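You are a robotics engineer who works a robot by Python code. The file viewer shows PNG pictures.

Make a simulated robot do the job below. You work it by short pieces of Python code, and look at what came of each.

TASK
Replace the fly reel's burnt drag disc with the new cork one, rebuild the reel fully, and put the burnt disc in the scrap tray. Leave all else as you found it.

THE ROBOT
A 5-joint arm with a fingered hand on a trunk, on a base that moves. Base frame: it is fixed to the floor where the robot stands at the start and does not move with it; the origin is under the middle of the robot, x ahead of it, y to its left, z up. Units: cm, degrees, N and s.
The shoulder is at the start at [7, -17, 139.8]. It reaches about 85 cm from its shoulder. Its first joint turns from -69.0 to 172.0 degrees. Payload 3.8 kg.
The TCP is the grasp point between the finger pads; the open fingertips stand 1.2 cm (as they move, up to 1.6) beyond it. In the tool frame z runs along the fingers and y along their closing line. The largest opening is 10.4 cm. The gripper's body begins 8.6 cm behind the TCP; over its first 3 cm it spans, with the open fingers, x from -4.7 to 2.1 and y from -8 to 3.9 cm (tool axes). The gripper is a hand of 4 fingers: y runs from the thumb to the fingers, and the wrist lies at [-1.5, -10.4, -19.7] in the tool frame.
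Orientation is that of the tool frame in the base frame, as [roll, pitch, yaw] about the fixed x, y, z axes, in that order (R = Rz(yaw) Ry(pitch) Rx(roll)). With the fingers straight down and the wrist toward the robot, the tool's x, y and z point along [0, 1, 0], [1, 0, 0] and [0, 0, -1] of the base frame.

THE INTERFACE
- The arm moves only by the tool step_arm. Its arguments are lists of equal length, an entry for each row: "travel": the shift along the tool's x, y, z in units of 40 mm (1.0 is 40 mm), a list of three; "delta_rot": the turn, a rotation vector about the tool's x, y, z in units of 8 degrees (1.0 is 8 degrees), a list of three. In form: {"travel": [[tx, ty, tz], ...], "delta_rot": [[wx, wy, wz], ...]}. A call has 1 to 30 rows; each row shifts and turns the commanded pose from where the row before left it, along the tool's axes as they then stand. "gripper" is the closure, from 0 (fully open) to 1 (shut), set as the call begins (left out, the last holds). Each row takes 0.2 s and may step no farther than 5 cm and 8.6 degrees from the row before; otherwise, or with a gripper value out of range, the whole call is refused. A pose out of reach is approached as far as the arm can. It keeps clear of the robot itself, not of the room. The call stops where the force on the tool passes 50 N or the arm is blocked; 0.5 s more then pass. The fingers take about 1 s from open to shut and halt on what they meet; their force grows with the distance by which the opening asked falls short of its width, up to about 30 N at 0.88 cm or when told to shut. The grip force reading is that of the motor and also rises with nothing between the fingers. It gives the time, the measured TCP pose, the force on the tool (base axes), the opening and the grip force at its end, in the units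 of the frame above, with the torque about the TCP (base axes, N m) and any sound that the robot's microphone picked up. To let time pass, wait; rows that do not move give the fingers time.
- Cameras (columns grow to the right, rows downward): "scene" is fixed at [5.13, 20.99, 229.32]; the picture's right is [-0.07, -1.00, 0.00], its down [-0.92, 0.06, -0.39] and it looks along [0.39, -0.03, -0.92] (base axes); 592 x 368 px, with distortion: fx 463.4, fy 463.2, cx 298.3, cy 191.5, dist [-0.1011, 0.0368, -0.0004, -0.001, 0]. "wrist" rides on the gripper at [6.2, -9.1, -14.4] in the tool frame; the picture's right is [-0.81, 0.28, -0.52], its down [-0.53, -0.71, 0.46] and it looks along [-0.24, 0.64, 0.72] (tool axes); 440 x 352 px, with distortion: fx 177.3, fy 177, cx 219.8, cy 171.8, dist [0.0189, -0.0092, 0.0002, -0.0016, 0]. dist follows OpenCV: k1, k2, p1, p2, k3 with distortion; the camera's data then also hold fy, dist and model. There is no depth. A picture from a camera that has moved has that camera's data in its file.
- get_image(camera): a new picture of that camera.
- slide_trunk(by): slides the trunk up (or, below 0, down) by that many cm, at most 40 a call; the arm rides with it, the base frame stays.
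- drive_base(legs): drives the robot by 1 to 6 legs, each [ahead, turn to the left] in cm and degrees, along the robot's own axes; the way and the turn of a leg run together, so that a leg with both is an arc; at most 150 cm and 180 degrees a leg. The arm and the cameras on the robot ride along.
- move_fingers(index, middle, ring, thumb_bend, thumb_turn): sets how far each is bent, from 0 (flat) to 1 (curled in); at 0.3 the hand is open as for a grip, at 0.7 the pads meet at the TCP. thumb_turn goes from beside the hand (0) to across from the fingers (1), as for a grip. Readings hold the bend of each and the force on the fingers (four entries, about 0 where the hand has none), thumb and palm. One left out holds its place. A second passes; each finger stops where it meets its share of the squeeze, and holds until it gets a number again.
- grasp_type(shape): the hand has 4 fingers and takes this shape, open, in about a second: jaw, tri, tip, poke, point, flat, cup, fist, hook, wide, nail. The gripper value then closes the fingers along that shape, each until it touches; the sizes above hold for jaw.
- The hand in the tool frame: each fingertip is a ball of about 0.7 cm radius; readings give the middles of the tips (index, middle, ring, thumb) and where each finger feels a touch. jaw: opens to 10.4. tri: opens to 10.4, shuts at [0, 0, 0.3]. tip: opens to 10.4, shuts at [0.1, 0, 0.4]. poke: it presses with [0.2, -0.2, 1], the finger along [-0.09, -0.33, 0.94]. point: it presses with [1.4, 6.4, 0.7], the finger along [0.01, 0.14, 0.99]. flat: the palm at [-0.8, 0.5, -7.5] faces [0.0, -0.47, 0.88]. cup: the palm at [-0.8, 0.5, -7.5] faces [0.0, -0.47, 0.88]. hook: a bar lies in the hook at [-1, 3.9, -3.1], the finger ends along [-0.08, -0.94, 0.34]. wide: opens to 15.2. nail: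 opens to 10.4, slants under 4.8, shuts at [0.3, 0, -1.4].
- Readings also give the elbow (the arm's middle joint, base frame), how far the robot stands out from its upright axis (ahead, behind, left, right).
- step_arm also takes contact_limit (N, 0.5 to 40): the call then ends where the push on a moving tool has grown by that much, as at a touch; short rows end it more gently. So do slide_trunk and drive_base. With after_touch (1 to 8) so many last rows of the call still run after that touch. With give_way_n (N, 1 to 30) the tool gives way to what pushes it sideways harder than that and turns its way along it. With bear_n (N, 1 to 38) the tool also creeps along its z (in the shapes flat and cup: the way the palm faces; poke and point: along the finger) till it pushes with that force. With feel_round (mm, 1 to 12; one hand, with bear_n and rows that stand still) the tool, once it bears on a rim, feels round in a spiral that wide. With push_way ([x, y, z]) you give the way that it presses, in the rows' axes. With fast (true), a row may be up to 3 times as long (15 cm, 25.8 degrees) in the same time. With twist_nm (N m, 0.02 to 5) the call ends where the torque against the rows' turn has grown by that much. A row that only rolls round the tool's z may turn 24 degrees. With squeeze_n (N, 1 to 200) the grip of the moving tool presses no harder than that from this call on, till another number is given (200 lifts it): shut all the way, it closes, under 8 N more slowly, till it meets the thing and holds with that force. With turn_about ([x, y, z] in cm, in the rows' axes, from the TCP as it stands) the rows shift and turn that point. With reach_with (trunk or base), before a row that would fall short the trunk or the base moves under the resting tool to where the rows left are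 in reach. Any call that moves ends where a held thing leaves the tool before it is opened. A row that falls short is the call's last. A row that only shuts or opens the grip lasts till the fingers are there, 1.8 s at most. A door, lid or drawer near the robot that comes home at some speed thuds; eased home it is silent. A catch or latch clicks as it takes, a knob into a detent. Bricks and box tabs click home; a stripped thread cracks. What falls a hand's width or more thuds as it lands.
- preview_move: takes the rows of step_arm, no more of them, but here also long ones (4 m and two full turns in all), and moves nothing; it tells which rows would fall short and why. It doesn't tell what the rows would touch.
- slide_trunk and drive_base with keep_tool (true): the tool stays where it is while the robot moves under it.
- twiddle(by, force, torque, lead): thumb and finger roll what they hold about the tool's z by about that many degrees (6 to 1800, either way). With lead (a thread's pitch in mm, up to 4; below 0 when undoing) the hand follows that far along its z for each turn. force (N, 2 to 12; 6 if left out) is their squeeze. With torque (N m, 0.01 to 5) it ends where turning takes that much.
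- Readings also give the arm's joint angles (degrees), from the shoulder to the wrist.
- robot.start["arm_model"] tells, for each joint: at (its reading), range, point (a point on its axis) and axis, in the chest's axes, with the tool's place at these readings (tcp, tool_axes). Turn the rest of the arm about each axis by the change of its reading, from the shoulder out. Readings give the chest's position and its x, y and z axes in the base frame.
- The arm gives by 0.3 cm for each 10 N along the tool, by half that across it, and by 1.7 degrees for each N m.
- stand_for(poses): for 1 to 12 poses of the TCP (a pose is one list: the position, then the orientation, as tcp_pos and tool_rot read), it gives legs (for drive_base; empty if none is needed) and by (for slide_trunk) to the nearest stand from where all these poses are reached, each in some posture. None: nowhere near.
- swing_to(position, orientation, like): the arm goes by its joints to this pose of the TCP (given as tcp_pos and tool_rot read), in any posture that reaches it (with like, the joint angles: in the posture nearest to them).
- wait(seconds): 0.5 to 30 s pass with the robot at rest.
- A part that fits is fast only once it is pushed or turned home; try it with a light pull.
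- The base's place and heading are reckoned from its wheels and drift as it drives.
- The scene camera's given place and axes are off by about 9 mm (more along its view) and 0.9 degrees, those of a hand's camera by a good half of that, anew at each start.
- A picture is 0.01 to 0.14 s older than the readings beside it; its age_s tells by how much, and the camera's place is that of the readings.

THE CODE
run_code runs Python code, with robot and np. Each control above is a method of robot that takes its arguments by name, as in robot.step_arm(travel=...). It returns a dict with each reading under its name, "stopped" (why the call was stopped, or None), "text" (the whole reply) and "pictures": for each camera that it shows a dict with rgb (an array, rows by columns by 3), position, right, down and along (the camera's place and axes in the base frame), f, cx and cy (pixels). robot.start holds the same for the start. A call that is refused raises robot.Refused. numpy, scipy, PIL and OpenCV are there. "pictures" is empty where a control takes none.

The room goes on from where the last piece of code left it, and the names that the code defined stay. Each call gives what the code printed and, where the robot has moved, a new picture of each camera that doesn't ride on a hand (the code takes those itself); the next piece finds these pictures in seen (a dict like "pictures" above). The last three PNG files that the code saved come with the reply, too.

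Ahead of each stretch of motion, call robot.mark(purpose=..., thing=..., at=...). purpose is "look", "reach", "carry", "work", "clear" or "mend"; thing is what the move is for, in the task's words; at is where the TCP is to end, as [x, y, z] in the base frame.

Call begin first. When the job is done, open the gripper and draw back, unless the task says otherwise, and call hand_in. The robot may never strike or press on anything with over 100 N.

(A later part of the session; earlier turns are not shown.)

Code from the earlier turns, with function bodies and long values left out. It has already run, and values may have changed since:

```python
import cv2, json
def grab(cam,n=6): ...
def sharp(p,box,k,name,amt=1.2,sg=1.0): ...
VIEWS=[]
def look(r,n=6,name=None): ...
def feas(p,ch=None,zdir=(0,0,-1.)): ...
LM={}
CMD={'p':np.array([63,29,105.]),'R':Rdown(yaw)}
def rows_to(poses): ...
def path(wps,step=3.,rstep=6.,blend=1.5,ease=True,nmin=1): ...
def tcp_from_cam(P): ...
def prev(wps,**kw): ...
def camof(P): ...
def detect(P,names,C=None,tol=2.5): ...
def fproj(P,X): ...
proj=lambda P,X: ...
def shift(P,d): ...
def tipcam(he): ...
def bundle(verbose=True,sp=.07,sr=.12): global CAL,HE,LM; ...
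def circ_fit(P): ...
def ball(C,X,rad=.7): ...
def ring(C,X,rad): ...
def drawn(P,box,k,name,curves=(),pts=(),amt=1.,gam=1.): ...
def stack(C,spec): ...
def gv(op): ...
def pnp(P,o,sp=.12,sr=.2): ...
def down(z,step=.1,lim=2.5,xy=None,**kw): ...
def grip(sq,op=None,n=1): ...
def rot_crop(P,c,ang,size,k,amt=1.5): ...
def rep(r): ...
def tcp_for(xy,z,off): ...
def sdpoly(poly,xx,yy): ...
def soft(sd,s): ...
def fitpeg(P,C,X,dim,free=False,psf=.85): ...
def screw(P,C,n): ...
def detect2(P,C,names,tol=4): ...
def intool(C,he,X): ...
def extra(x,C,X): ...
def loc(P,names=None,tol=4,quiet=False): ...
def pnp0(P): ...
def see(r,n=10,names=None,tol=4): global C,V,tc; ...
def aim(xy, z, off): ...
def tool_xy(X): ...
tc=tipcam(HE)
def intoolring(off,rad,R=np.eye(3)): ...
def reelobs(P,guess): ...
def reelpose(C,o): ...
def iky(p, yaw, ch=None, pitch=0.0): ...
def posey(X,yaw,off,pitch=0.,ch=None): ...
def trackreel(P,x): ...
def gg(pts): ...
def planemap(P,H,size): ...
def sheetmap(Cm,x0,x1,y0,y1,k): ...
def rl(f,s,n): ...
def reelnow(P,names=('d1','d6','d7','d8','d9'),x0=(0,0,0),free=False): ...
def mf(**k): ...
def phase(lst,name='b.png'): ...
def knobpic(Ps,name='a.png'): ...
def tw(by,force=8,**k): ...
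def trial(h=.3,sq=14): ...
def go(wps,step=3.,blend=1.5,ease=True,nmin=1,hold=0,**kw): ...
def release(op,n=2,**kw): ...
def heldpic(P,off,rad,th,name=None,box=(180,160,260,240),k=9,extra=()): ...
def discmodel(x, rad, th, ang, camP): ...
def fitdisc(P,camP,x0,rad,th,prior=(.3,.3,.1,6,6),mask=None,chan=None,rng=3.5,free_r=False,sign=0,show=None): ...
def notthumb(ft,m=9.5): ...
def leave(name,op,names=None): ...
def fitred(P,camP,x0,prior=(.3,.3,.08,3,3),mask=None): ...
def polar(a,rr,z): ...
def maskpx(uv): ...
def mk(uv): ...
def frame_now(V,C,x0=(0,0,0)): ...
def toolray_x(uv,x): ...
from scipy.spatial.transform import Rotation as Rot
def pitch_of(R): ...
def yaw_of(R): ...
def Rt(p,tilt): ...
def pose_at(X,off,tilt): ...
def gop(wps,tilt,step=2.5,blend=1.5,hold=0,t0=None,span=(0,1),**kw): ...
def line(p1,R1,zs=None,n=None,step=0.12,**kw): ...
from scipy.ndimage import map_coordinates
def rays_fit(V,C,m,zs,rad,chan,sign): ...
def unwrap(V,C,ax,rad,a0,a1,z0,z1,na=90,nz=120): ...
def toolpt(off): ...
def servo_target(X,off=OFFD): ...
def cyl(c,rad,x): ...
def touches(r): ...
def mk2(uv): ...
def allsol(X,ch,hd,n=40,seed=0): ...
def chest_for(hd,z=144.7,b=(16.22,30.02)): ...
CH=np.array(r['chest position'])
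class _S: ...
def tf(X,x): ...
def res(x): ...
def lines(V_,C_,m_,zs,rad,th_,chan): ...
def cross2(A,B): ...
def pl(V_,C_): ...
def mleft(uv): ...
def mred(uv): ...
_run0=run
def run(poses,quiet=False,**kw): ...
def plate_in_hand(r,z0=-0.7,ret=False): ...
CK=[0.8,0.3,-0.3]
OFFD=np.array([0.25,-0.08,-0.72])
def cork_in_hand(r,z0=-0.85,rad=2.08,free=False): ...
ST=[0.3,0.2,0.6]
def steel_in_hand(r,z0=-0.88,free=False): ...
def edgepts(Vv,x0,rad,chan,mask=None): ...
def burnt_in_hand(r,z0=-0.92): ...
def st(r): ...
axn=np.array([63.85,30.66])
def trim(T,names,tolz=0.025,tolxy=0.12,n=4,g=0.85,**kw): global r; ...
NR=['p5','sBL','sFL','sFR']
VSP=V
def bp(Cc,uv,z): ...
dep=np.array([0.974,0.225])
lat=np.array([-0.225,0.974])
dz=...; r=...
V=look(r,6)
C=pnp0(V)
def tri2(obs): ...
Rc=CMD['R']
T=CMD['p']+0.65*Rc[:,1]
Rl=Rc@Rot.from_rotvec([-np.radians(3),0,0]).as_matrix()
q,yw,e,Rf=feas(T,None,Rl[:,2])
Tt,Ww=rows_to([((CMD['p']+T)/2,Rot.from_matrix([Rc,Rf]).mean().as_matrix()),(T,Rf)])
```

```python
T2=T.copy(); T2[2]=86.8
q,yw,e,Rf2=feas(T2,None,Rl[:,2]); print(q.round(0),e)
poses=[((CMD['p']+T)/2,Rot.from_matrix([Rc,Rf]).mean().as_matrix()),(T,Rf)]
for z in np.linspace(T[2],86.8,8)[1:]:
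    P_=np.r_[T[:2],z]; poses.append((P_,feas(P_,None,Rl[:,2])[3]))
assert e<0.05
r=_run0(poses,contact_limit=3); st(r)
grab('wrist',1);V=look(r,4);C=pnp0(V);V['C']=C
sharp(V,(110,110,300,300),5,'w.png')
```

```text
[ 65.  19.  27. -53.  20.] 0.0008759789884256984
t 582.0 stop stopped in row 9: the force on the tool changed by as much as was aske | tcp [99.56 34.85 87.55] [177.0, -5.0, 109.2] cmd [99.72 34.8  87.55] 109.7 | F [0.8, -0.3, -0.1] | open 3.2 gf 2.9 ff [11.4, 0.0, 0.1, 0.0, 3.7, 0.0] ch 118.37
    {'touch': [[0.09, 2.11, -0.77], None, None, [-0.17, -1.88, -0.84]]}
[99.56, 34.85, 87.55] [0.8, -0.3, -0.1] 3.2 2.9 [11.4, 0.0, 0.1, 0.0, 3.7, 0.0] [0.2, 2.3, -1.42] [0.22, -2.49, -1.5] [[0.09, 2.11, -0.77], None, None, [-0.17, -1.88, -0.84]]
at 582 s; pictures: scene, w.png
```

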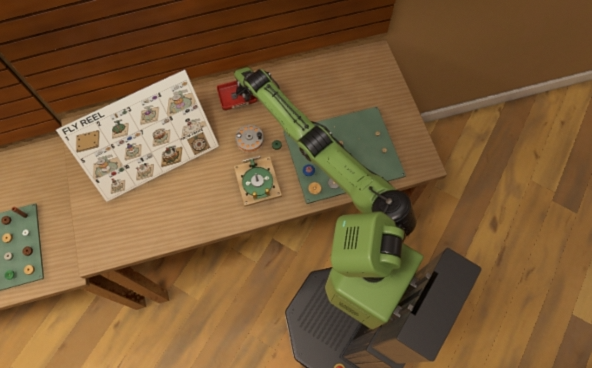

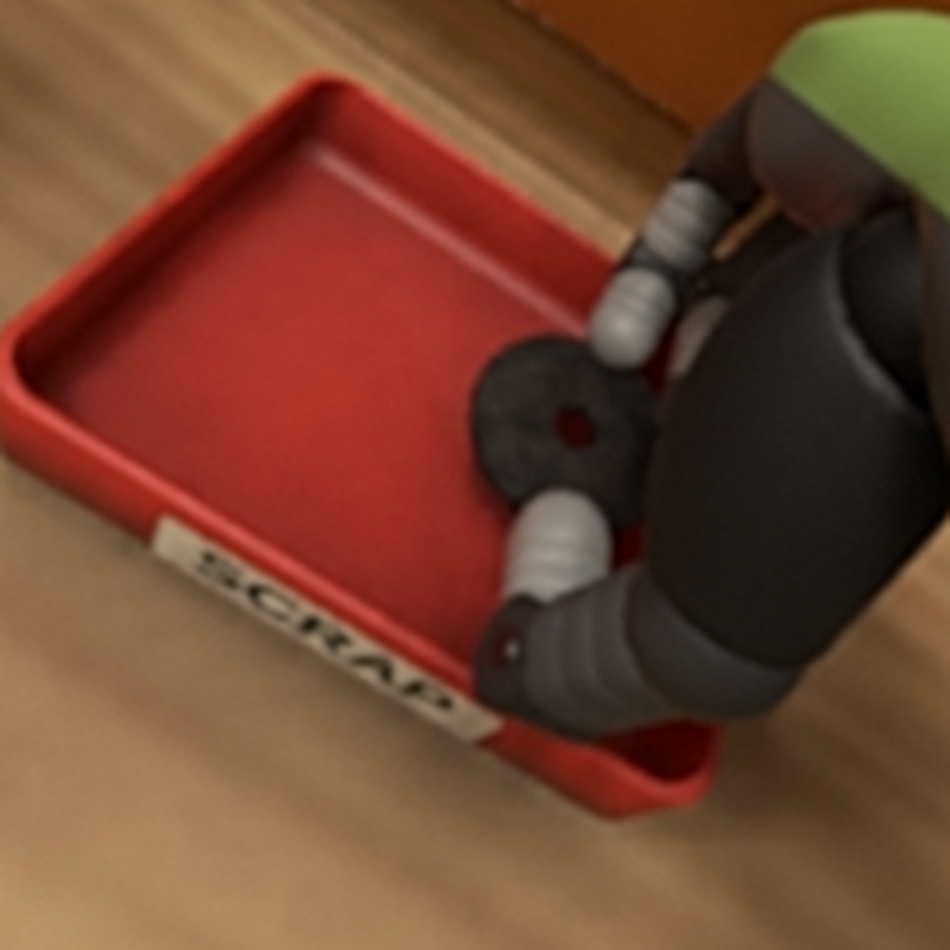

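```python
robot.mark(purpose="clear",thing="burnt drag disc",at=list(CMD['p']+[0.15,0.05,0.45]))
P_=CMD['p']+[0.15,0.05,0.45]; R_=feas(P_,None,Rl[:,2])[3]
r=_run0([(P_,R_)]*3,gripper=gv(4.5),squeeze_n=200); st(r); print([k for k in r if 'sound' in k or 'heard' in k])
grab('wrist',1);V=look(r,4);C=pnp0(V);V['C']=C
sharp(V,(110,110,300,300),5,'w.png')
```

```text
t 583.0 stop  | tcp [99.71 34.81 87.82] [176.9, -5.1, 109.2] cmd [99.87 34.85 88.  ] 109.6 | F [-0.6, 0.2, 0.4] | open 4.65 gf 0.0 ff [5.0, 0.0, 0.0, 0.0, 0.1, 0.0] ch 118.37
    {'mean force': [0.06, -0.02, 0.04], 'touch': [[0.07, 2.98, -0.78], None, None, None]}
[99.71, 34.81, 87.82] [0.06, -0.02, 0.04] 4.65 0.0 [5.0, 0.0, 0.0, 0.0, 0.1, 0.0] [0.06, 3.08, -1.39] [0.1, -2.99, -1.48] [[0.07, 2.98, -0.78], None, None, None]
[]
at 583 s; pictures: scene, w.png
```

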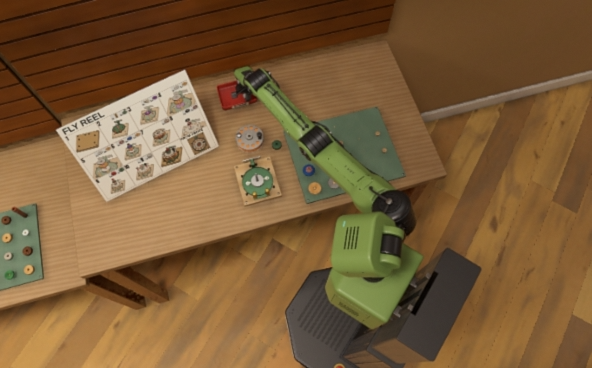

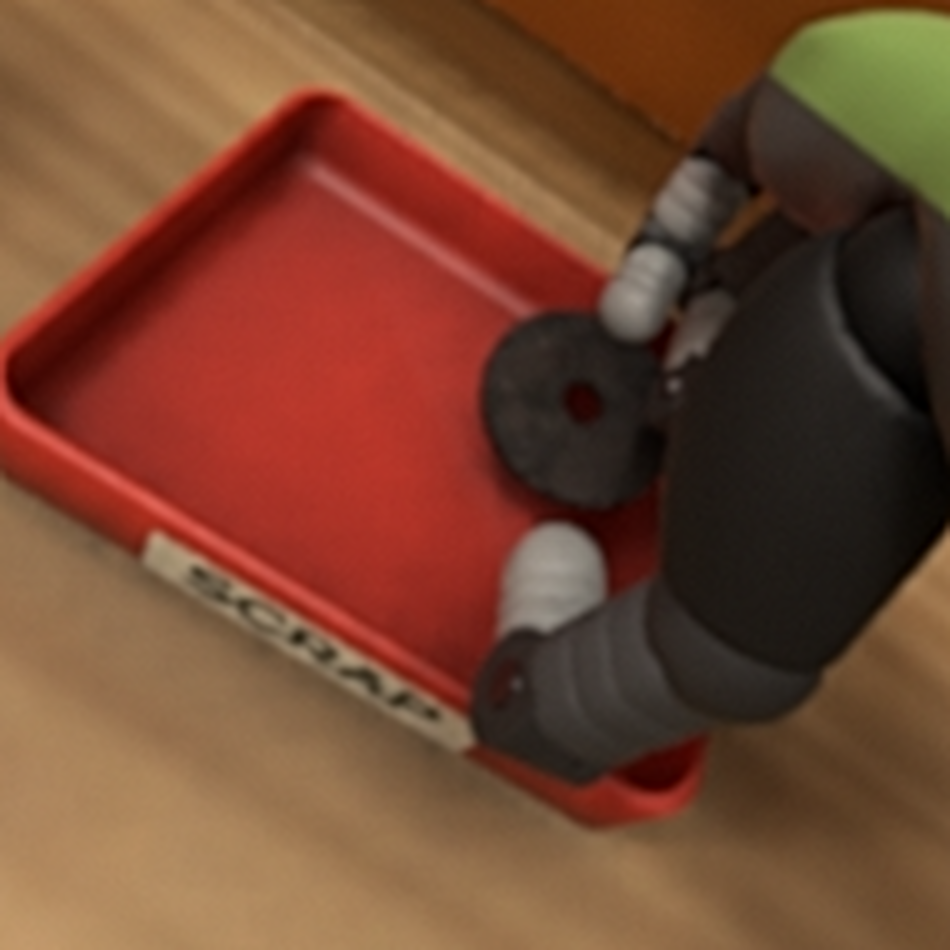

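```python
robot.mark(purpose="clear",thing="burnt drag disc",at=list(CMD['p']))
r=robot.move_fingers(middle=0.74); print(r['fingertips'],r['bend']); st(r)
grab('wrist',1);V=look(r,4);C=pnp0(V);V['C']=C
sharp(V,(110,110,300,300),5,'w.png')
```

```text
[[0.06, 3.08, -1.39], [-0.85, -0.75, -2.8], [-2.46, -0.66, -5.56], [0.1, -2.99, -1.48]] [0.59, 0.84, 0.95, 0.4, 1.0]
[99.71, 34.81, 87.81] [0.16, -0.09, 0.24] 4.66 2.6 [5.0, 0.1, 0.0, 0.0, 0.0, 0.0] [0.06, 3.08, -1.39] [0.1, -2.99, -1.48] [[0.05, 2.95, -0.85], None, None, None]
at 584 s; pictures: scene, w.png
```

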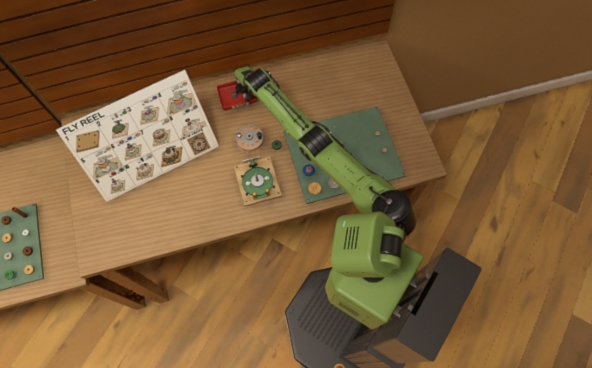

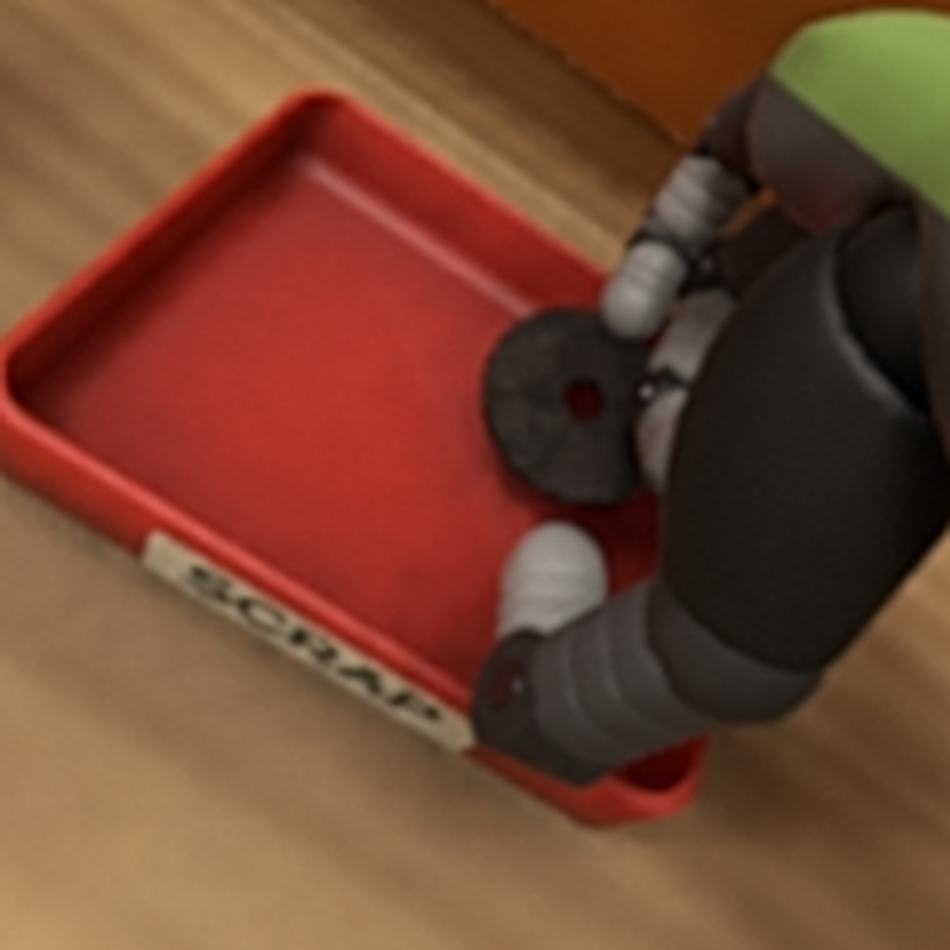

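```python
r=robot.move_fingers(middle=0.6); print(r['fingertips'],r['bend']); st(r); print([l for l in r['text'].split('\n') if 'sound' in l or 'hear' in l])
grab('wrist',1);V=look(r,4);C=pnp0(V);V['C']=C
sharp(V,(110,110,300,300),5,'w.png')
```

```text
[[0.19, 3.2, -1.43], [-1.1, 1.52, -0.13], [-2.46, -0.66, -5.56], [0.1, -2.99, -1.48]] [0.59, 0.68, 0.95, 0.4, 1.0]
[99.71, 34.81, 87.81] [-0.07, 0.4, -0.14] 4.78 0.2 [0.1, 0.0, 0.0, 0.0, 0.0, 0.0] [0.19, 3.2, -1.43] [0.1, -2.99, -1.48] None
[]
at 585 s; pictures: scene, w.png
```

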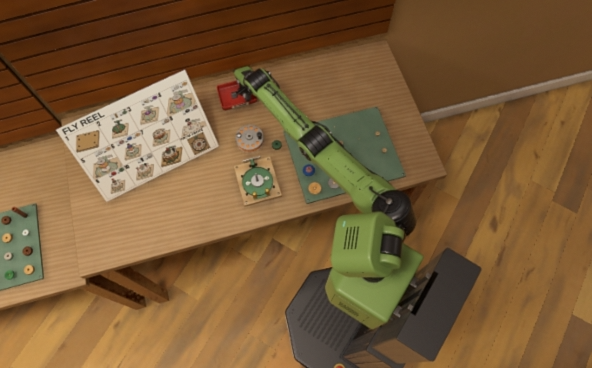

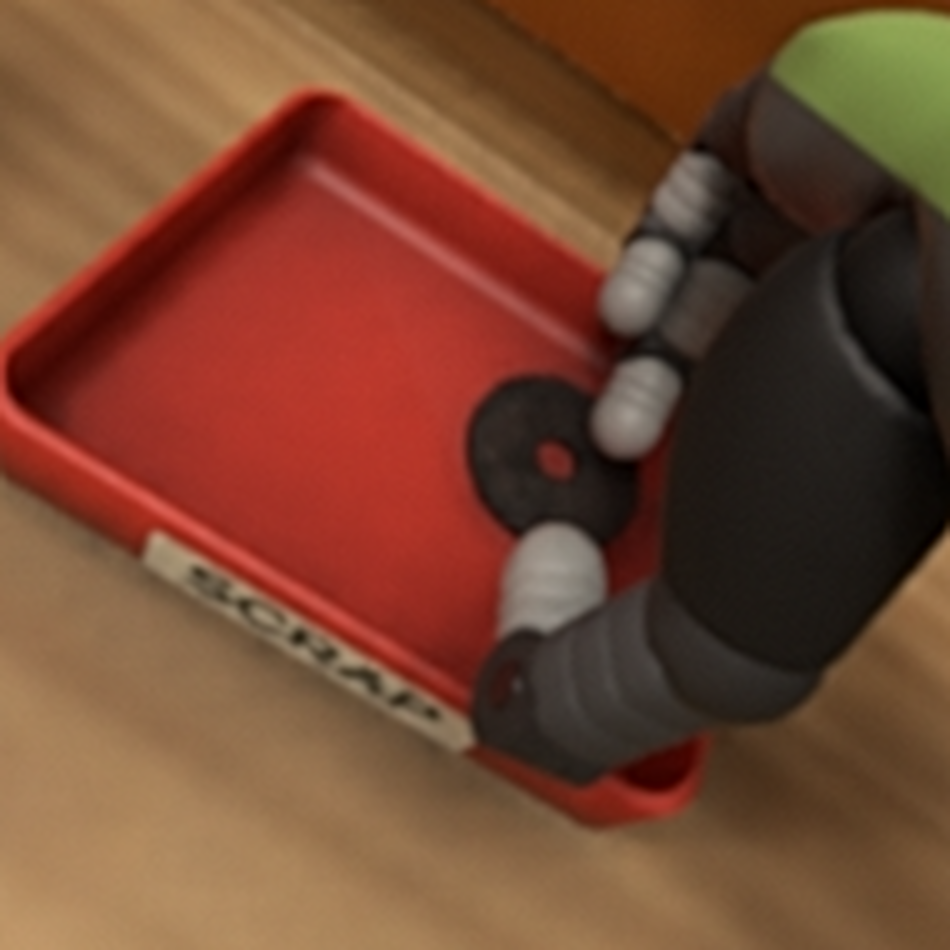

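```python
robot.mark(purpose="clear",thing="burnt drag disc",at=[99.7,34.8,114.0])
r=robot.slide_trunk(by=26.4); print(r['stopped'],r['tcp_pos'],r['chest position'])
dz=r['chest position'][2]-0.03-CH[2]; CH[2]+=dz; CMD['p']=CMD['p']+[0,0,dz]
pH,RH=pose_at([LM['p7'][0],LM['p7'][1],89.2],[0.25,-0.08,-0.72],-2.3); print(pH,yaw_of(RH))
robot.mark(purpose="reach",thing="new cork drag disc",at=list(pH-[0,0,1.3]))
P=[q[0] for q in path([pH+[1.5,1.7,4.0],pH],step=3.2,blend=2.5)]
R0=CMD['R'].copy(); n=len(P); print(n)
poses=[]
for i,p in enumerate(P):
    u=min(1,(i+1)/5); Rg=Rt(p,-5+2.7*(i+1)/n) if u>=1 else None
    if Rg is None:
        zd=R0[:,2]*(1-u)+Rt(P[4],-4.5)[:,2]*u; Rg=feas(p,None,zd/np.linalg.norm(zd))[3]
    poses.append((p,Rg))
r=run(poses+[poses[-1]],gripper=gv(4.4)); print(r['fingertips'],r['shape'])
see(r,names=['p2','p3','p6','p8','p10','p11','mFL','ps'])
x=fitdisc(V,C,LM['p7']*[1,1,0]+[0,0,88.08],2.08,0.2,prior=(0.4,0.4,0.01,3,3),chan=CK,sign=-1,free_r=True,mask=notthumb(r['fingertips']))
print('OFFD at',toolpt(OFFD).round(2))
drawn(V,(120,100,320,320),5,'w.png',[fitdisc.curve],pts=proj(C,[LM[k] for k in ('p3','p8','p11','p10','p6')]));
```

```text
None [99.75, 34.8, 114.27] [21.91, -0.84, 144.63]
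[6.97178898e+01 3.79563187e-02 8.84705353e+01] 112.89820011083839
23
t 594.2 stop  | tcp [69.65  0.12 88.46] [-179.9, -2.4, 112.8] cmd [6.972e+01 4.000e-02 8.847e+01] 112.9 | F [0.2, 0.4, -1.0] | open 4.43 gf 0.0 ff [0.0, 0.0, 0.0, 0.0, 0.1, 0.0] ch 144.63
[[0.05, 2.9, -1.37], [-0.86, -0.4, -4.69], [-2.46, -0.66, -5.56], [0.1, -2.99, -1.48]] nail
   pnp ['p6', 'p8', 'p10', 'p11'] rms 0.09 tcp [6.963e+01 1.000e-02 8.847e+01] act-cmd [-0.09 -0.03  0.  ] rot [-179.74, -2.36, 113.02]
   disc [69.5   0.2  88.08] tilt [-0.4  1. ] r 2.07 n 74 med 0.07
OFFD at [69.47  0.18 89.2 ]
at 594 s; pictures: scene, w.png
```

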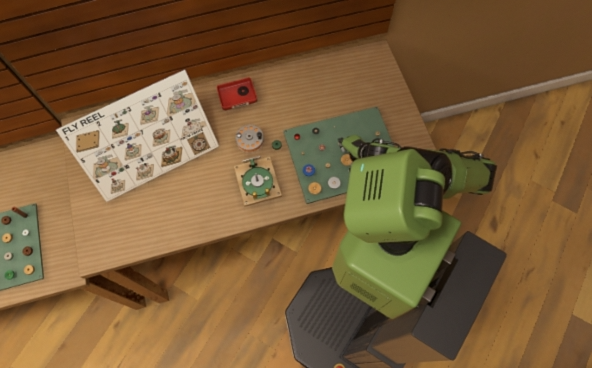

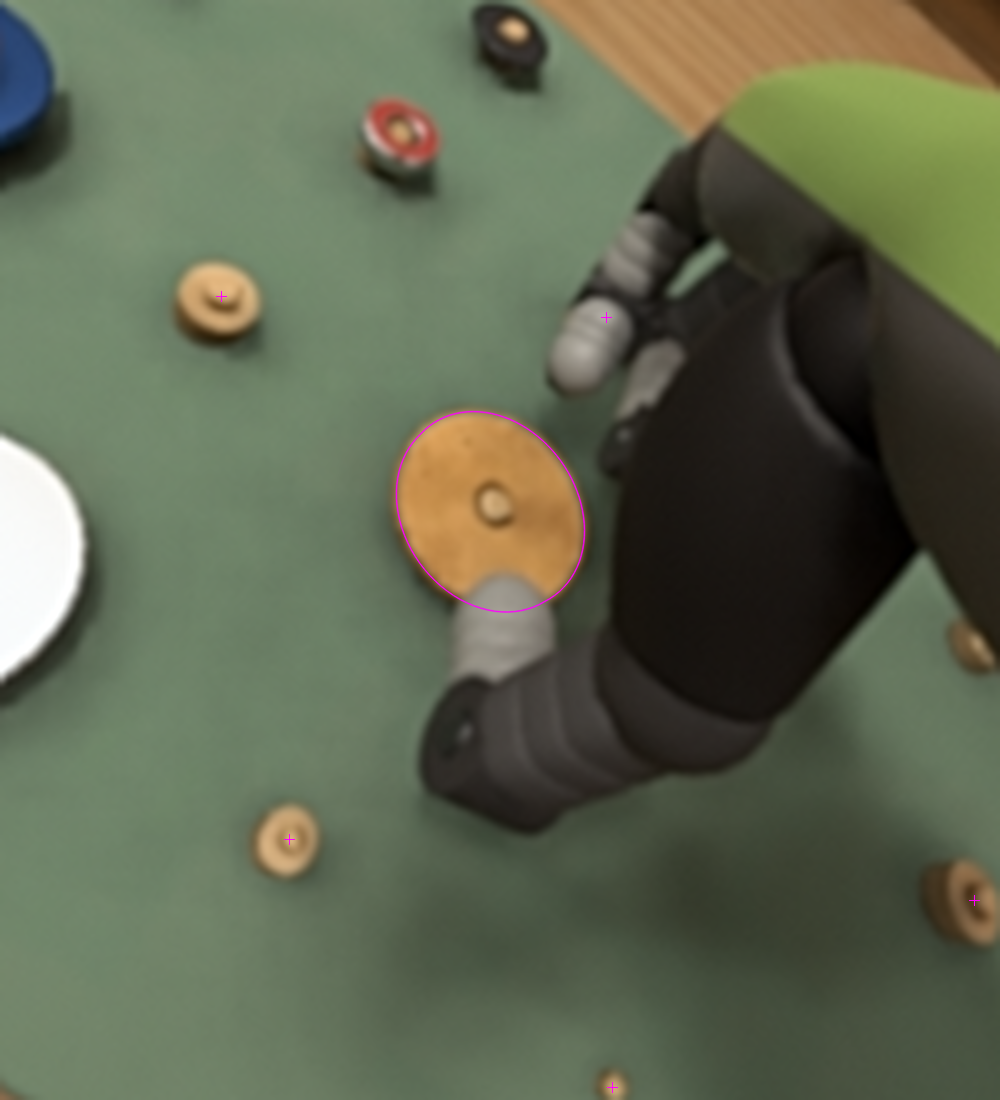

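```python
np.set_printoptions(suppress=True)
N7=['p2','p3','p6','p8','p10','p11']
XC=np.array([x[0],x[1],88.08])
T=XC-C['tR']@np.array([0.28,-0.08,-1.0])
tgt=CMD['p']+(T-C['tp'])
r=line(tgt,CMD['R'],step=0.3)
see(r,names=N7)
x=fitdisc(V,C,XC,2.07,0.2,prior=(0.4,0.4,0.01,3,3),chan=CK,sign=-1,mask=notthumb(r['fingertips'])); print(tool_xy(x[:3]),T)
drawn(V,(170,150,270,250),8,'w.png',[fitdisc.curve]);
```

```text
t 595.5 stop  | tcp [69.79  0.17 87.19] [-179.6, -2.5, 112.7] cmd [69.75  0.04 87.06] 112.9 | F [0.6, 0.0, -0.2] | open 4.43 gf 0.0 ff [0.0, 0.1, 0.0, 0.1, 0.0, 0.0] ch 144.63
   pnp ['p6', 'p8', 'p10', 'p11'] rms 0.12 tcp [69.67  0.13 87.29] act-cmd [-0.08  0.09  0.22] rot [-179.5, -2.52, 112.99]
   disc [69.51  0.2  88.08] tilt [-0.9  1.4] r 2.07 n 54 med 0.16
[ 0.16 -0.12 -0.78] [69.65928081  0.01440691 87.06895201]
at 596 s; pictures: scene, w.png
```

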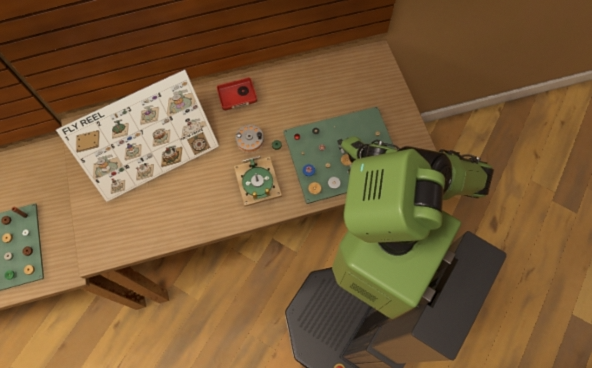

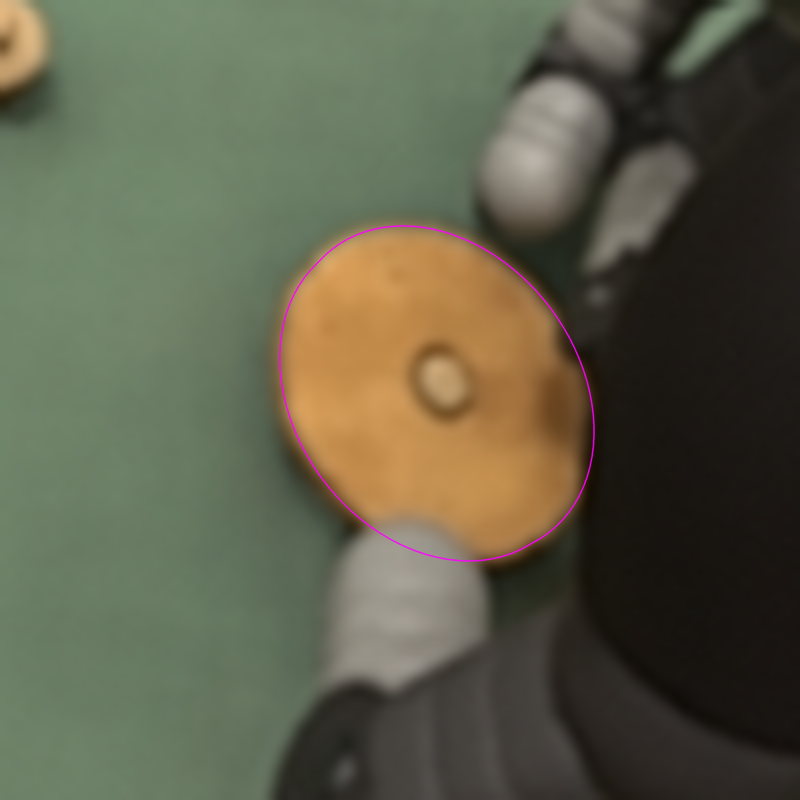

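```python
trim(T,N7,tolz=0.05,tolxy=0.15,n=2,g=0.9)
x=fitdisc(V,C,XC,2.07,0.2,prior=(0.4,0.4,0.01,3,3),chan=CK,sign=-1,mask=notthumb(r['fingertips'])); print(tool_xy(x[:3]))
r=run([(CMD['p'],CMD['R'])]*2,gripper=gv(3.1),squeeze_n=5,quiet=True); st(r)
r=robot.wait(seconds=0.5); st(r)
see(r,names=N7); x=cork_in_hand(r,z0=-0.95)
drawn(V,(170,150,270,250),8,'w.png',[fitdisc.curve]);
```

```text
pnp ['p6', 'p8', 'p10', 'p11'] rms 0.09 tcp [69.61  0.04 87.  ] act-cmd [-0.13  0.1   0.14] rot [-179.46, -2.53, 113.04]
   pnp ['p6', 'p8', 'p10', 'p11'] rms 0.12 tcp [69.56  0.03 86.99] act-cmd [-0.18  0.09  0.07] rot [-179.43, -2.55, 113.07]
   disc [69.49  0.2  88.08] tilt [-0.3  1. ] r 2.07 n 50 med 0.08
[ 0.24 -0.01 -1.08]
[69.67, 0.12, 87.09] [1.04, -0.1, 1.11] 3.58 4.9 [6.2, 0.1, 0.0, 0.1, 4.7, 0.0] [0.2, 2.51, -1.41] [0.15, -2.57, -1.57] [[0.23, 2.09, -0.94], None, None, [0.15, -2.0, -1.03]]
[69.67, 0.1, 87.1] [2.08, 0.1, 1.9] 3.59 4.8 [6.0, 0.0, 0.0, 0.0, 5.2, 0.0] [0.2, 2.51, -1.41] [0.15, -2.57, -1.57] [[0.34, 2.12, -0.85], None, None, [0.07, -2.1, -1.06]]
   pnp ['p6', 'p8', 'p10', 'p11'] rms 0.10 tcp [69.53  0.05 87.08] act-cmd [-0.21  0.11  0.15] rot [-179.44, -2.56, 113.09]
   disc [ 0.18 -0.03 -0.95] tilt [ 2.9 -2.1] r 2.08 n 43 med 0.10
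at 599 s; pictures: scene, w.png
```

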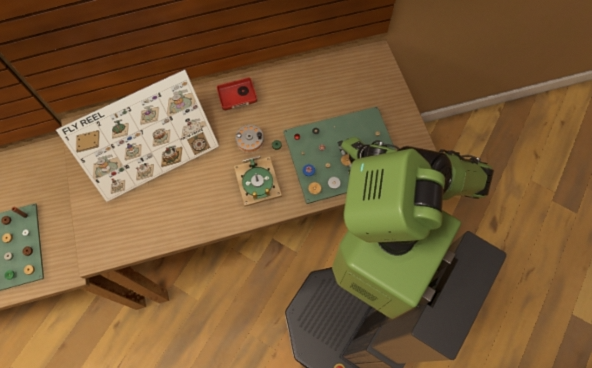

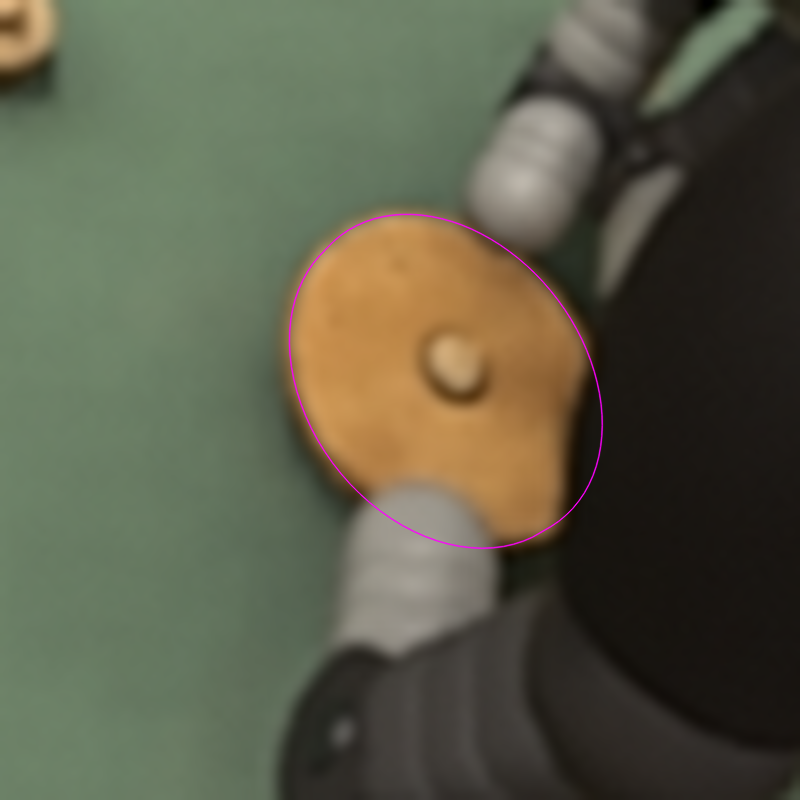

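```python
robot.mark(purpose="carry",thing="new cork drag disc",at=[64.05,30.5,88.5])
r=line(CMD['p']+[0,0,1.3],CMD['R'],step=0.25); st(r)
r=robot.wait(seconds=0.6); st(r)
see(r,names=N7,n=6); x=cork_in_hand(r,z0=-0.92); x=cork_in_hand(r,z0=-0.92,free=True)
drawn(V,(170,150,270,250),8,'w.png',[fitdisc.curve]);
```

```text
t 600.5 stop  | tcp [69.59 -0.02 88.42] [-179.6, -2.5, 112.9] cmd [69.74 -0.06 88.23] 112.9 | F [0.0, -0.2, -0.1] | open 3.53 gf 5.4 ff [4.5, 0.1, 0.0, 0.0, 4.9, 0.1] ch 144.63
    {'touch': [[0.11, 2.13, -0.67], None, None, [-0.02, -2.01, -1.02]]}
[69.59, -0.02, 88.42] [0.0, -0.2, -0.1] 3.53 5.4 [4.5, 0.1, 0.0, 0.0, 4.9, 0.1] [0.09, 2.47, -1.26] [0.15, -2.57, -1.57] [[0.11, 2.13, -0.67], None, None, [-0.02, -2.01, -1.02]]
[69.6, -0.01, 88.42] [-0.11, -0.34, -0.05] 3.53 5.4 [4.5, 0.1, 0.0, 0.1, 5.0, 0.0] [0.09, 2.47, -1.26] [0.15, -2.57, -1.57] [[0.08, 2.09, -0.72], None, None, [0.03, -2.0, -1.02]]
   pnp ['p6', 'p8', 'p10', 'p11'] rms 0.04 tcp [69.49 -0.04 88.33] act-cmd [-0.25  0.02  0.11] rot [-179.54, -2.41, 112.99]
   disc [ 0.21 -0.05 -0.92] tilt [ 5.4 -6.4] r 2.08 n 44 med 0.07
   disc [ 0.21 -0.07 -0.94] tilt [ 5.6 -6.4] r 2.08 n 44 med 0.06
at 601 s; pictures: scene, w.png
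```

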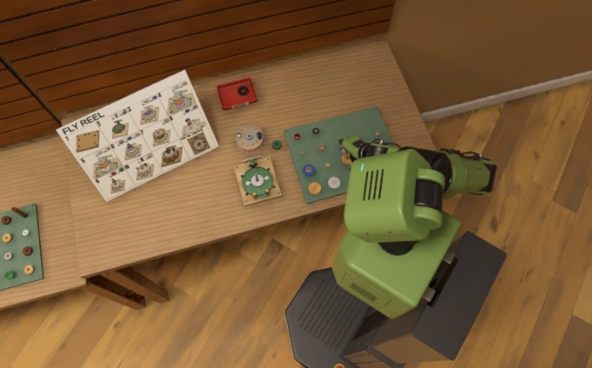

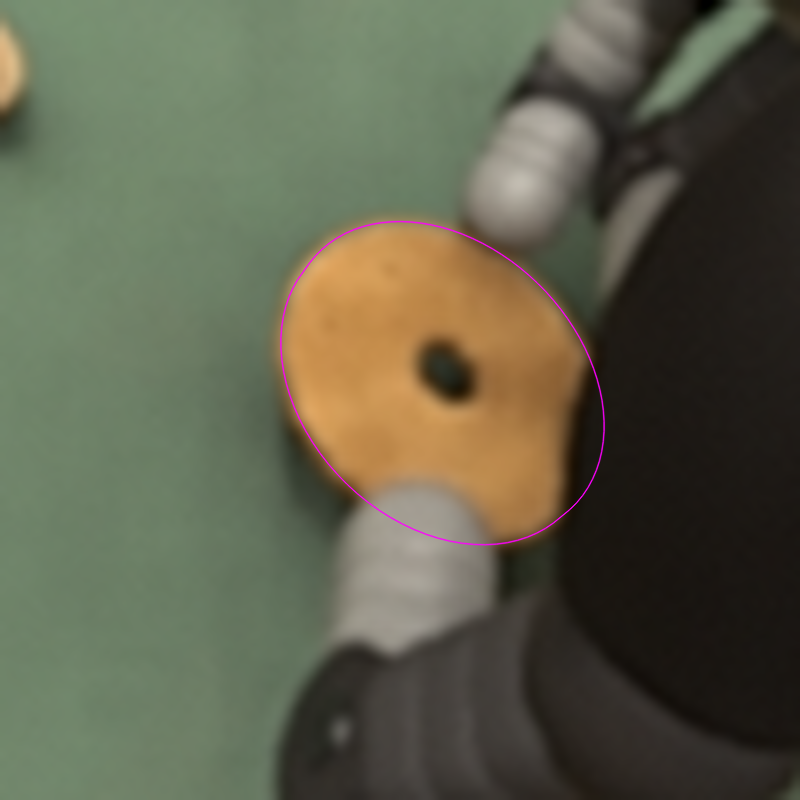

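```python
r=robot.wait(seconds=1.2); st(r)
see(r,names=N7,n=6); x=cork_in_hand(r,z0=-0.92)
```

```text
[69.6, 0.0, 88.42] [0.08, -0.26, 0.02] 3.53 4.6 [4.5, 0.0, 0.0, 0.1, 5.0, 0.0] [0.09, 2.47, -1.26] [0.15, -2.57, -1.57] [[0.15, 2.16, -0.7], None, None, [0.01, -2.0, -1.01]]
   pnp ['p6', 'p8', 'p10', 'p11'] rms 0.05 tcp [69.5  -0.03 88.34] act-cmd [-0.24  0.04  0.11] rot [-179.57, -2.44, 112.98]
   disc [ 0.21 -0.05 -0.92] tilt [ 5.4 -6.2] r 2.08 n 44 med 0.07
at 602 s; pictures: scene
```

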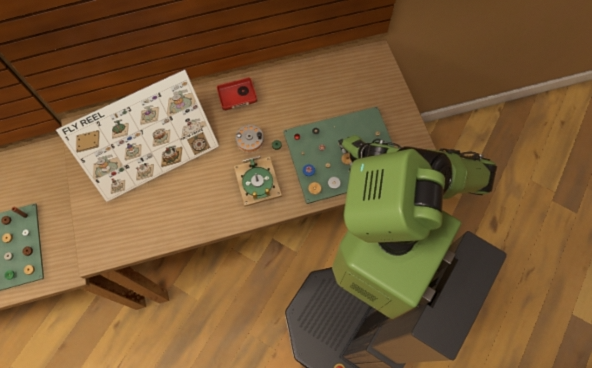

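```python
OFFN=np.array([0.19,-0.07,-0.68])
pH,RH=pose_at([axn[0],axn[1],94.95],OFFN,-2.4); pH=pH-[0.1,0.03,0.05]; print(pH)
p=CMD['p'].copy()
r=gop([p+[-0.3,1.5,2.5],[65.0,23.5,94.5],pH],-2.4,step=2.2,blend=2.5,hold=1); st(r)
see(r,names=NR,n=8); x=cork_in_hand(r,z0=-0.92); cu=fitdisc.curve
xs=fitdisc(V,C,np.array([63.85,30.62,88.88]),2.09,0.0,prior=(0.3,0.3,0.01,1,1),chan=ST,sign=-1,mask=lambda uv:(uv[:,0]<204)|(uv[:,1]>236))
print('underside',toolpt([x[0]-0.02,x[1]-0.02,-0.68]).round(2))
drawn(V,(165,160,260,250),10,'w.png',[cu,fitdisc.curve,ring(C,[axn[0],axn[1],88.88],0.42),ring(C,[axn[0],axn[1],94.1],0.36)]);
```

```text
[63.91890486 30.58093365 94.21264009]
t 607.6 stop  | tcp [63.8  30.84 94.21] [179.9, -2.7, 140.9] cmd [63.92 30.58 94.21] 140.5 | F [-0.2, -0.5, 0.1] | open 3.53 gf 5.0 ff [4.1, 0.0, 0.0, 0.0, 5.1, 0.0] ch 144.63
    {'touch': [[-0.08, 2.04, -0.74], None, None, [0.03, -2.15, -0.76]]}
[63.8, 30.84, 94.21] [-0.2, -0.5, 0.1] 3.53 5.0 [4.1, 0.0, 0.0, 0.0, 5.1, 0.0] [0.28, 2.38, -1.37] [0.26, -2.63, -1.5] [[-0.08, 2.04, -0.74], None, None, [0.03, -2.15, -0.76]]
   pnp ['p5', 'sBL', 'sFL', 'sFR'] rms 0.04 tcp [63.85 30.83 94.33] act-cmd [-0.07  0.25  0.11] rot [179.87, -2.76, 140.81]
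   disc [ 0.21  0.02 -0.92] tilt [-3.9 -8.4] r 2.08 n 26 med 0.25
   disc [63.92 30.71 88.88] tilt [-0.1 -0.3] r 2.09 n 50 med 0.17
underside [63.73 30.92 95.01]
at 608 s; pictures: scene, w.png
```

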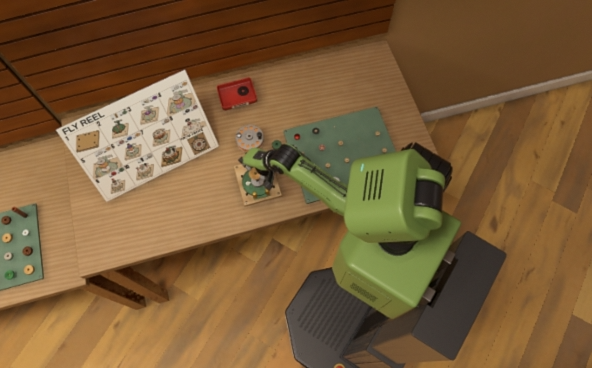

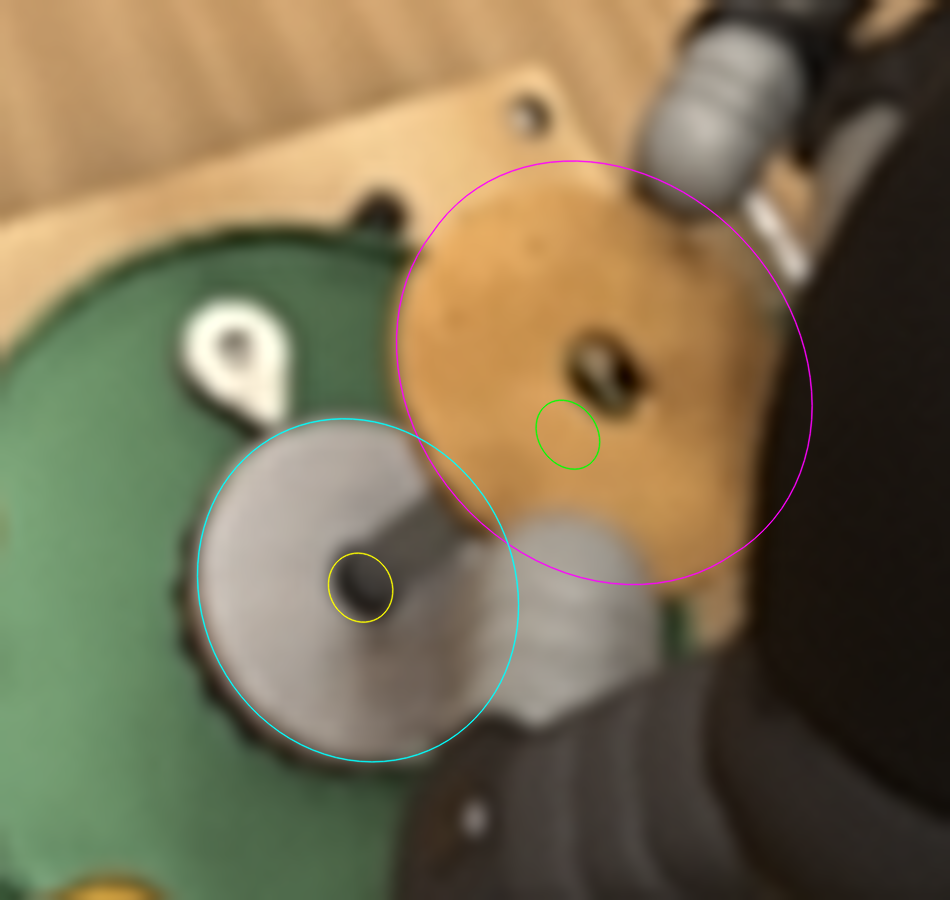

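```python
def bpt(uv,z):
    K=np.array([[tc['f'],0,tc['cx']],[0,tc.get('fy',tc['f']),tc['cy']],[0,0,1]])
    n=cv2.undistortPoints(np.array([[uv]],float),K,np.array(tc['dist'],float))[0,0]
    d=n[0]*np.array(tc['right'])+n[1]*np.array(tc['down'])+np.array(tc['along']); o=np.array(tc['position'])
    return o+d*(z-o[2])/d[2]
def bore(V,chan,u0=(224,197),w=6):
    g=V['rgbf']@np.array(chan); ys,xs=np.mgrid[u0[1]-w:u0[1]+w+1,u0[0]-w:u0[0]+w+1]
    a=g[ys,xs]; ref=np.percentile(a,70); wt=np.clip((ref-a)/(ref-a.min()),0,1); wt=np.clip((wt-0.3)/0.3,0,1)
    return np.array([(xs*wt).sum(),(ys*wt).sum()])/wt.sum()
u=bore(V,CK); print(u,bpt(u,-0.68).round(2),bpt(u,-0.6).round(2))
# same measure on the earlier view for which the outline fit was good
Vp=VIEWS[-2]; up=bore(Vp,CK); print(up,bpt(up,-0.8).round(2))
OFFN=bpt(u,-0.66); OFFN[2]=-0.55
axn=np.array([63.88,30.67])
print(toolpt(OFFN).round(2))
tgt=servo_target([axn[0],axn[1],94.3],OFFN); print(tgt)
r=line(tgt,CMD['R'],n=3); st(r)
see(r,names=NR,n=8); u=bore(V,CK); print(u,bpt(u,-0.66).round(2),toolpt(OFFN).round(2))
drawn(V,(195,165,255,230),14,'w.png',[ring(C,[axn[0],axn[1],94.1],0.36)],pts=[u]);
```

```text
[225.53319376 197.35633828] [ 0.03  0.08 -0.68] [-0.01  0.13 -0.6 ]
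[225.6817104  196.03117598] [ 0.11  0.13 -0.8 ]
[63.91 30.89 94.88]
[63.88507956 30.35942473 93.63661091]
t 608.6 stop  | tcp [63.71 30.61 93.84] [179.9, -2.7, 140.8] cmd [63.89 30.36 93.64] 140.5 | F [-0.5, -0.4, -0.1] | open 3.55 gf 5.1 ff [5.1, 0.1, 0.0, 0.0, 5.9, 0.0] ch 144.63
    {'touch': [[-0.12, 2.03, -0.83], None, None, [-0.12, -2.08, -0.86]]}
[63.71, 30.61, 93.84] [-0.5, -0.4, -0.1] 3.55 5.1 [5.1, 0.1, 0.0, 0.0, 5.9, 0.0] [0.2, 2.52, -1.51] [0.17, -2.56, -1.5] [[-0.12, 2.03, -0.83], None, None, [-0.12, -2.08, -0.86]]
   pnp ['p5', 'sBL', 'sFL', 'sFR'] rms 0.02 tcp [63.78 30.57 93.82] act-cmd [-0.1   0.21  0.19] rot [179.87, -2.74, 140.78]
[225.87249291 196.55092742] [ 0.01  0.19 -0.66] [63.84 30.63 94.37]
at 609 s; pictures: scene, w.png
```

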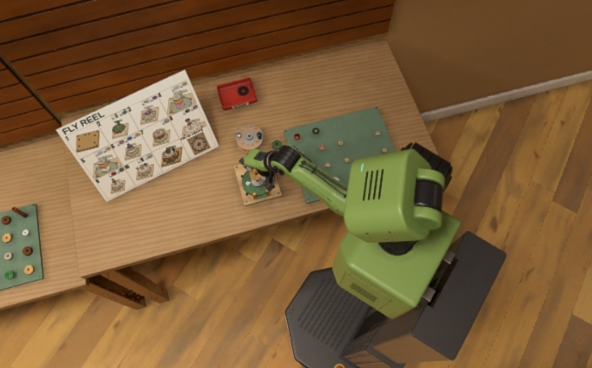

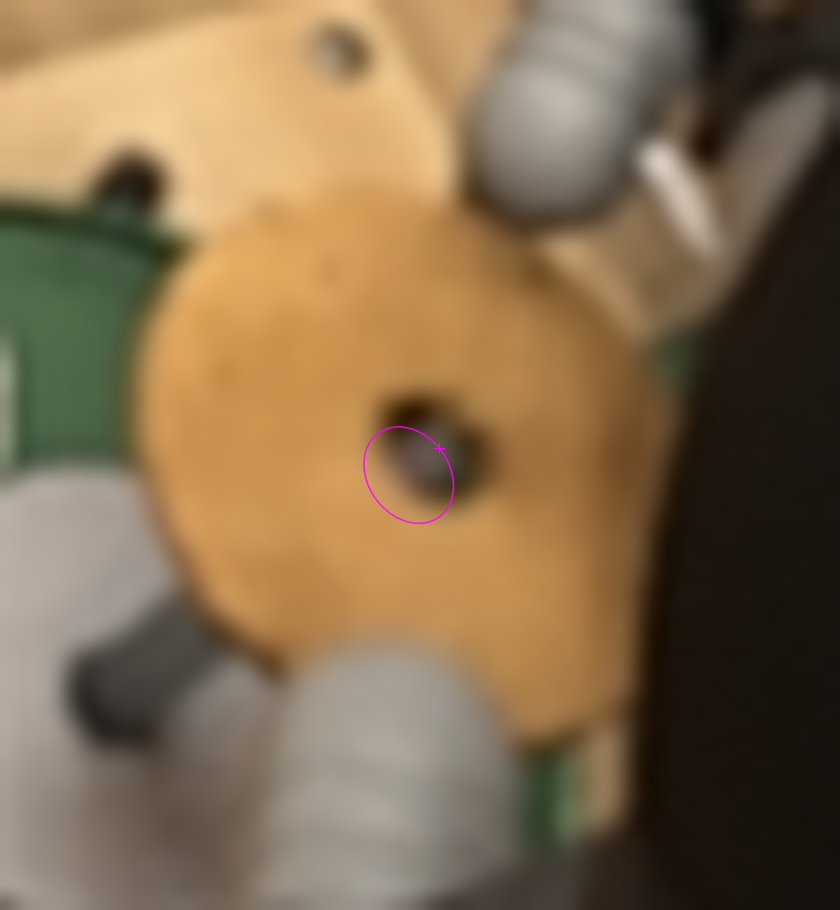

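```python
def spindle_edges(V,C,ax,zs,rad=0.42,chan=(0.33,0.33,0.33)):
    g=V['rgbf']@np.array(chan); d=np.array(ax)-C['position'][:2]; d/=np.linalg.norm(d); nrm=np.array([-d[1],d[0]])
    s=np.arange(-0.9,0.901,0.02); out=[]
    for z in zs:
        uv=proj(C,[[*(np.array(ax)+t*nrm),z] for t in s]); pr=map_coordinates(g,[uv[:,1],uv[:,0]],order=3)
        gr=np.abs(np.gradient(pr)); a=s[s<-0.15][gr[s<-0.15].argmax()]; b=s[s>0.15][gr[s>0.15].argmax()]
        out.append((z,round(a,2),round(b,2),round((a+b)/2,2)))
    return out,nrm
print(spindle_edges(V,C,axn,[89.2,89.5,89.8,90.1]))
ims=[]
for Vv in VIEWS[-14:]:
    Cc=Vv['C']; u=proj(Cc,[axn[0],axn[1],92])[0]; print(Vv['r']['time'],u.round(0))
for Vv in [v for v in VIEWS[-14:] if 593<v['r']['time']<595 or 600<v['r']['time']<601.5]:
    Cc=loc(Vv,['p6','p8','p10','p11','sFR','mFL','sBR'],4)
    u=proj(Cc,[axn[0],axn[1],91.5])[0].round().astype(int)
    if u[1]>0: print(spindle_edges(Vv,Cc,axn,[89.5,90,90.5,91,91.5,92]))
```

```text
([(89.2, np.float64(-0.48), np.float64(0.46), np.float64(-0.01)), (89.5, np.float64(-0.42), np.float64(0.42), np.float64(0.0)), (89.8, np.float64(-0.34), np.float64(0.4), np.float64(0.03)), (90.1, np.float64(-0.32), np.float64(0.4), np.float64(0.04))], array([-0.36776543,  0.92991859]))
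579.7 [145. 287.]
582.0 [ 400. -117.]
583.0 [ 400. -116.]
584.2 [ 400. -116.]
585.5 [ 400. -116.]
594.2 [-41. -56.]
595.5 [-34. -60.]
596.8 [-30. -60.]
597.2 [-30. -61.]
599.0 [-31. -62.]
601.1 [-40. -57.]
602.3 [-40. -57.]
607.6 [212. 210.]
608.6 [214. 206.]
   pnp ['p6', 'p8', 'p10', 'p11'] rms 0.09 tcp [69.63  0.01 88.47] act-cmd [  5.74 -30.35  -5.16] rot [-179.74, -2.36, 113.02]
   pnp ['p6', 'p8', 'p10', 'p11', 'sBR'] rms 0.21 tcp [69.5  -0.05 88.36] act-cmd [  5.61 -30.41  -5.27] rot [-179.76, -2.56, 112.91]
at 609 s; pictures: none, as the robot has not moved
```

```python
OFFN=np.array([0.13,-0.04,-0.58])
tgt=servo_target([axn[0],axn[1]+0.02,94.3],OFFN); print(tgt-CMD['p'])
r=line(tgt,CMD['R'],n=2,quiet=True)
see(r,names=NR,n=6); e=np.r_[axn[0],axn[1]+0.02]-toolpt(OFFN)[:2]; print('left',e.round(2),toolpt(OFFN).round(2))
tgt=CMD['p']+[e[0]*0.7,e[1]*0.7,0]
r=run([(tgt+[0,0,-0.12*i],CMD['R']) for i in range(1,9)],contact_limit=2.5); st(r)
see(r,names=NR,n=8); print(toolpt(OFFN).round(2))
drawn(V,(195,165,255,230),14,'w.png',[ring(C,[axn[0],axn[1],94.1],0.36)]);
```

```text
[ 0.20231757  0.0868776  -0.10724674]
   pnp ['p5', 'sBL', 'sFL', 'sFR'] rms 0.03 tcp [63.89 30.52 93.67] act-cmd [-0.2   0.07  0.14] rot [179.93, -2.64, 140.73]
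left [0.1  0.14] [63.78 30.55 94.26]
t 611.6 stop  | tcp [63.99 30.64 92.83] [180.0, -2.5, 140.6] cmd [64.15 30.54 92.57] 140.5 | F [-0.5, 0.6, 0.8] | open 3.55 gf 5.2 ff [4.3, 0.1, 0.0, 0.0, 5.1, 0.0] ch 144.63
    {'touch': [[0.21, 2.08, -0.7], None, None, [0.05, -2.1, -0.93]]}
[63.99, 30.64, 92.83] [-0.5, 0.6, 0.8] 3.55 5.2 [4.3, 0.1, 0.0, 0.0, 5.1, 0.0] [0.2, 2.52, -1.51] [0.21, -2.59, -1.53] [[0.21, 2.08, -0.7], None, None, [0.05, -2.1, -0.93]]
   pnp ['p5', 'sBL', 'sFL', 'sFR'] rms 0.05 tcp [64.09 30.71 92.74] act-cmd [-0.06  0.16  0.17] rot [179.88, -2.51, 140.65]
[63.98 30.74 93.33]
at 612 s; pictures: scene, w.png
```

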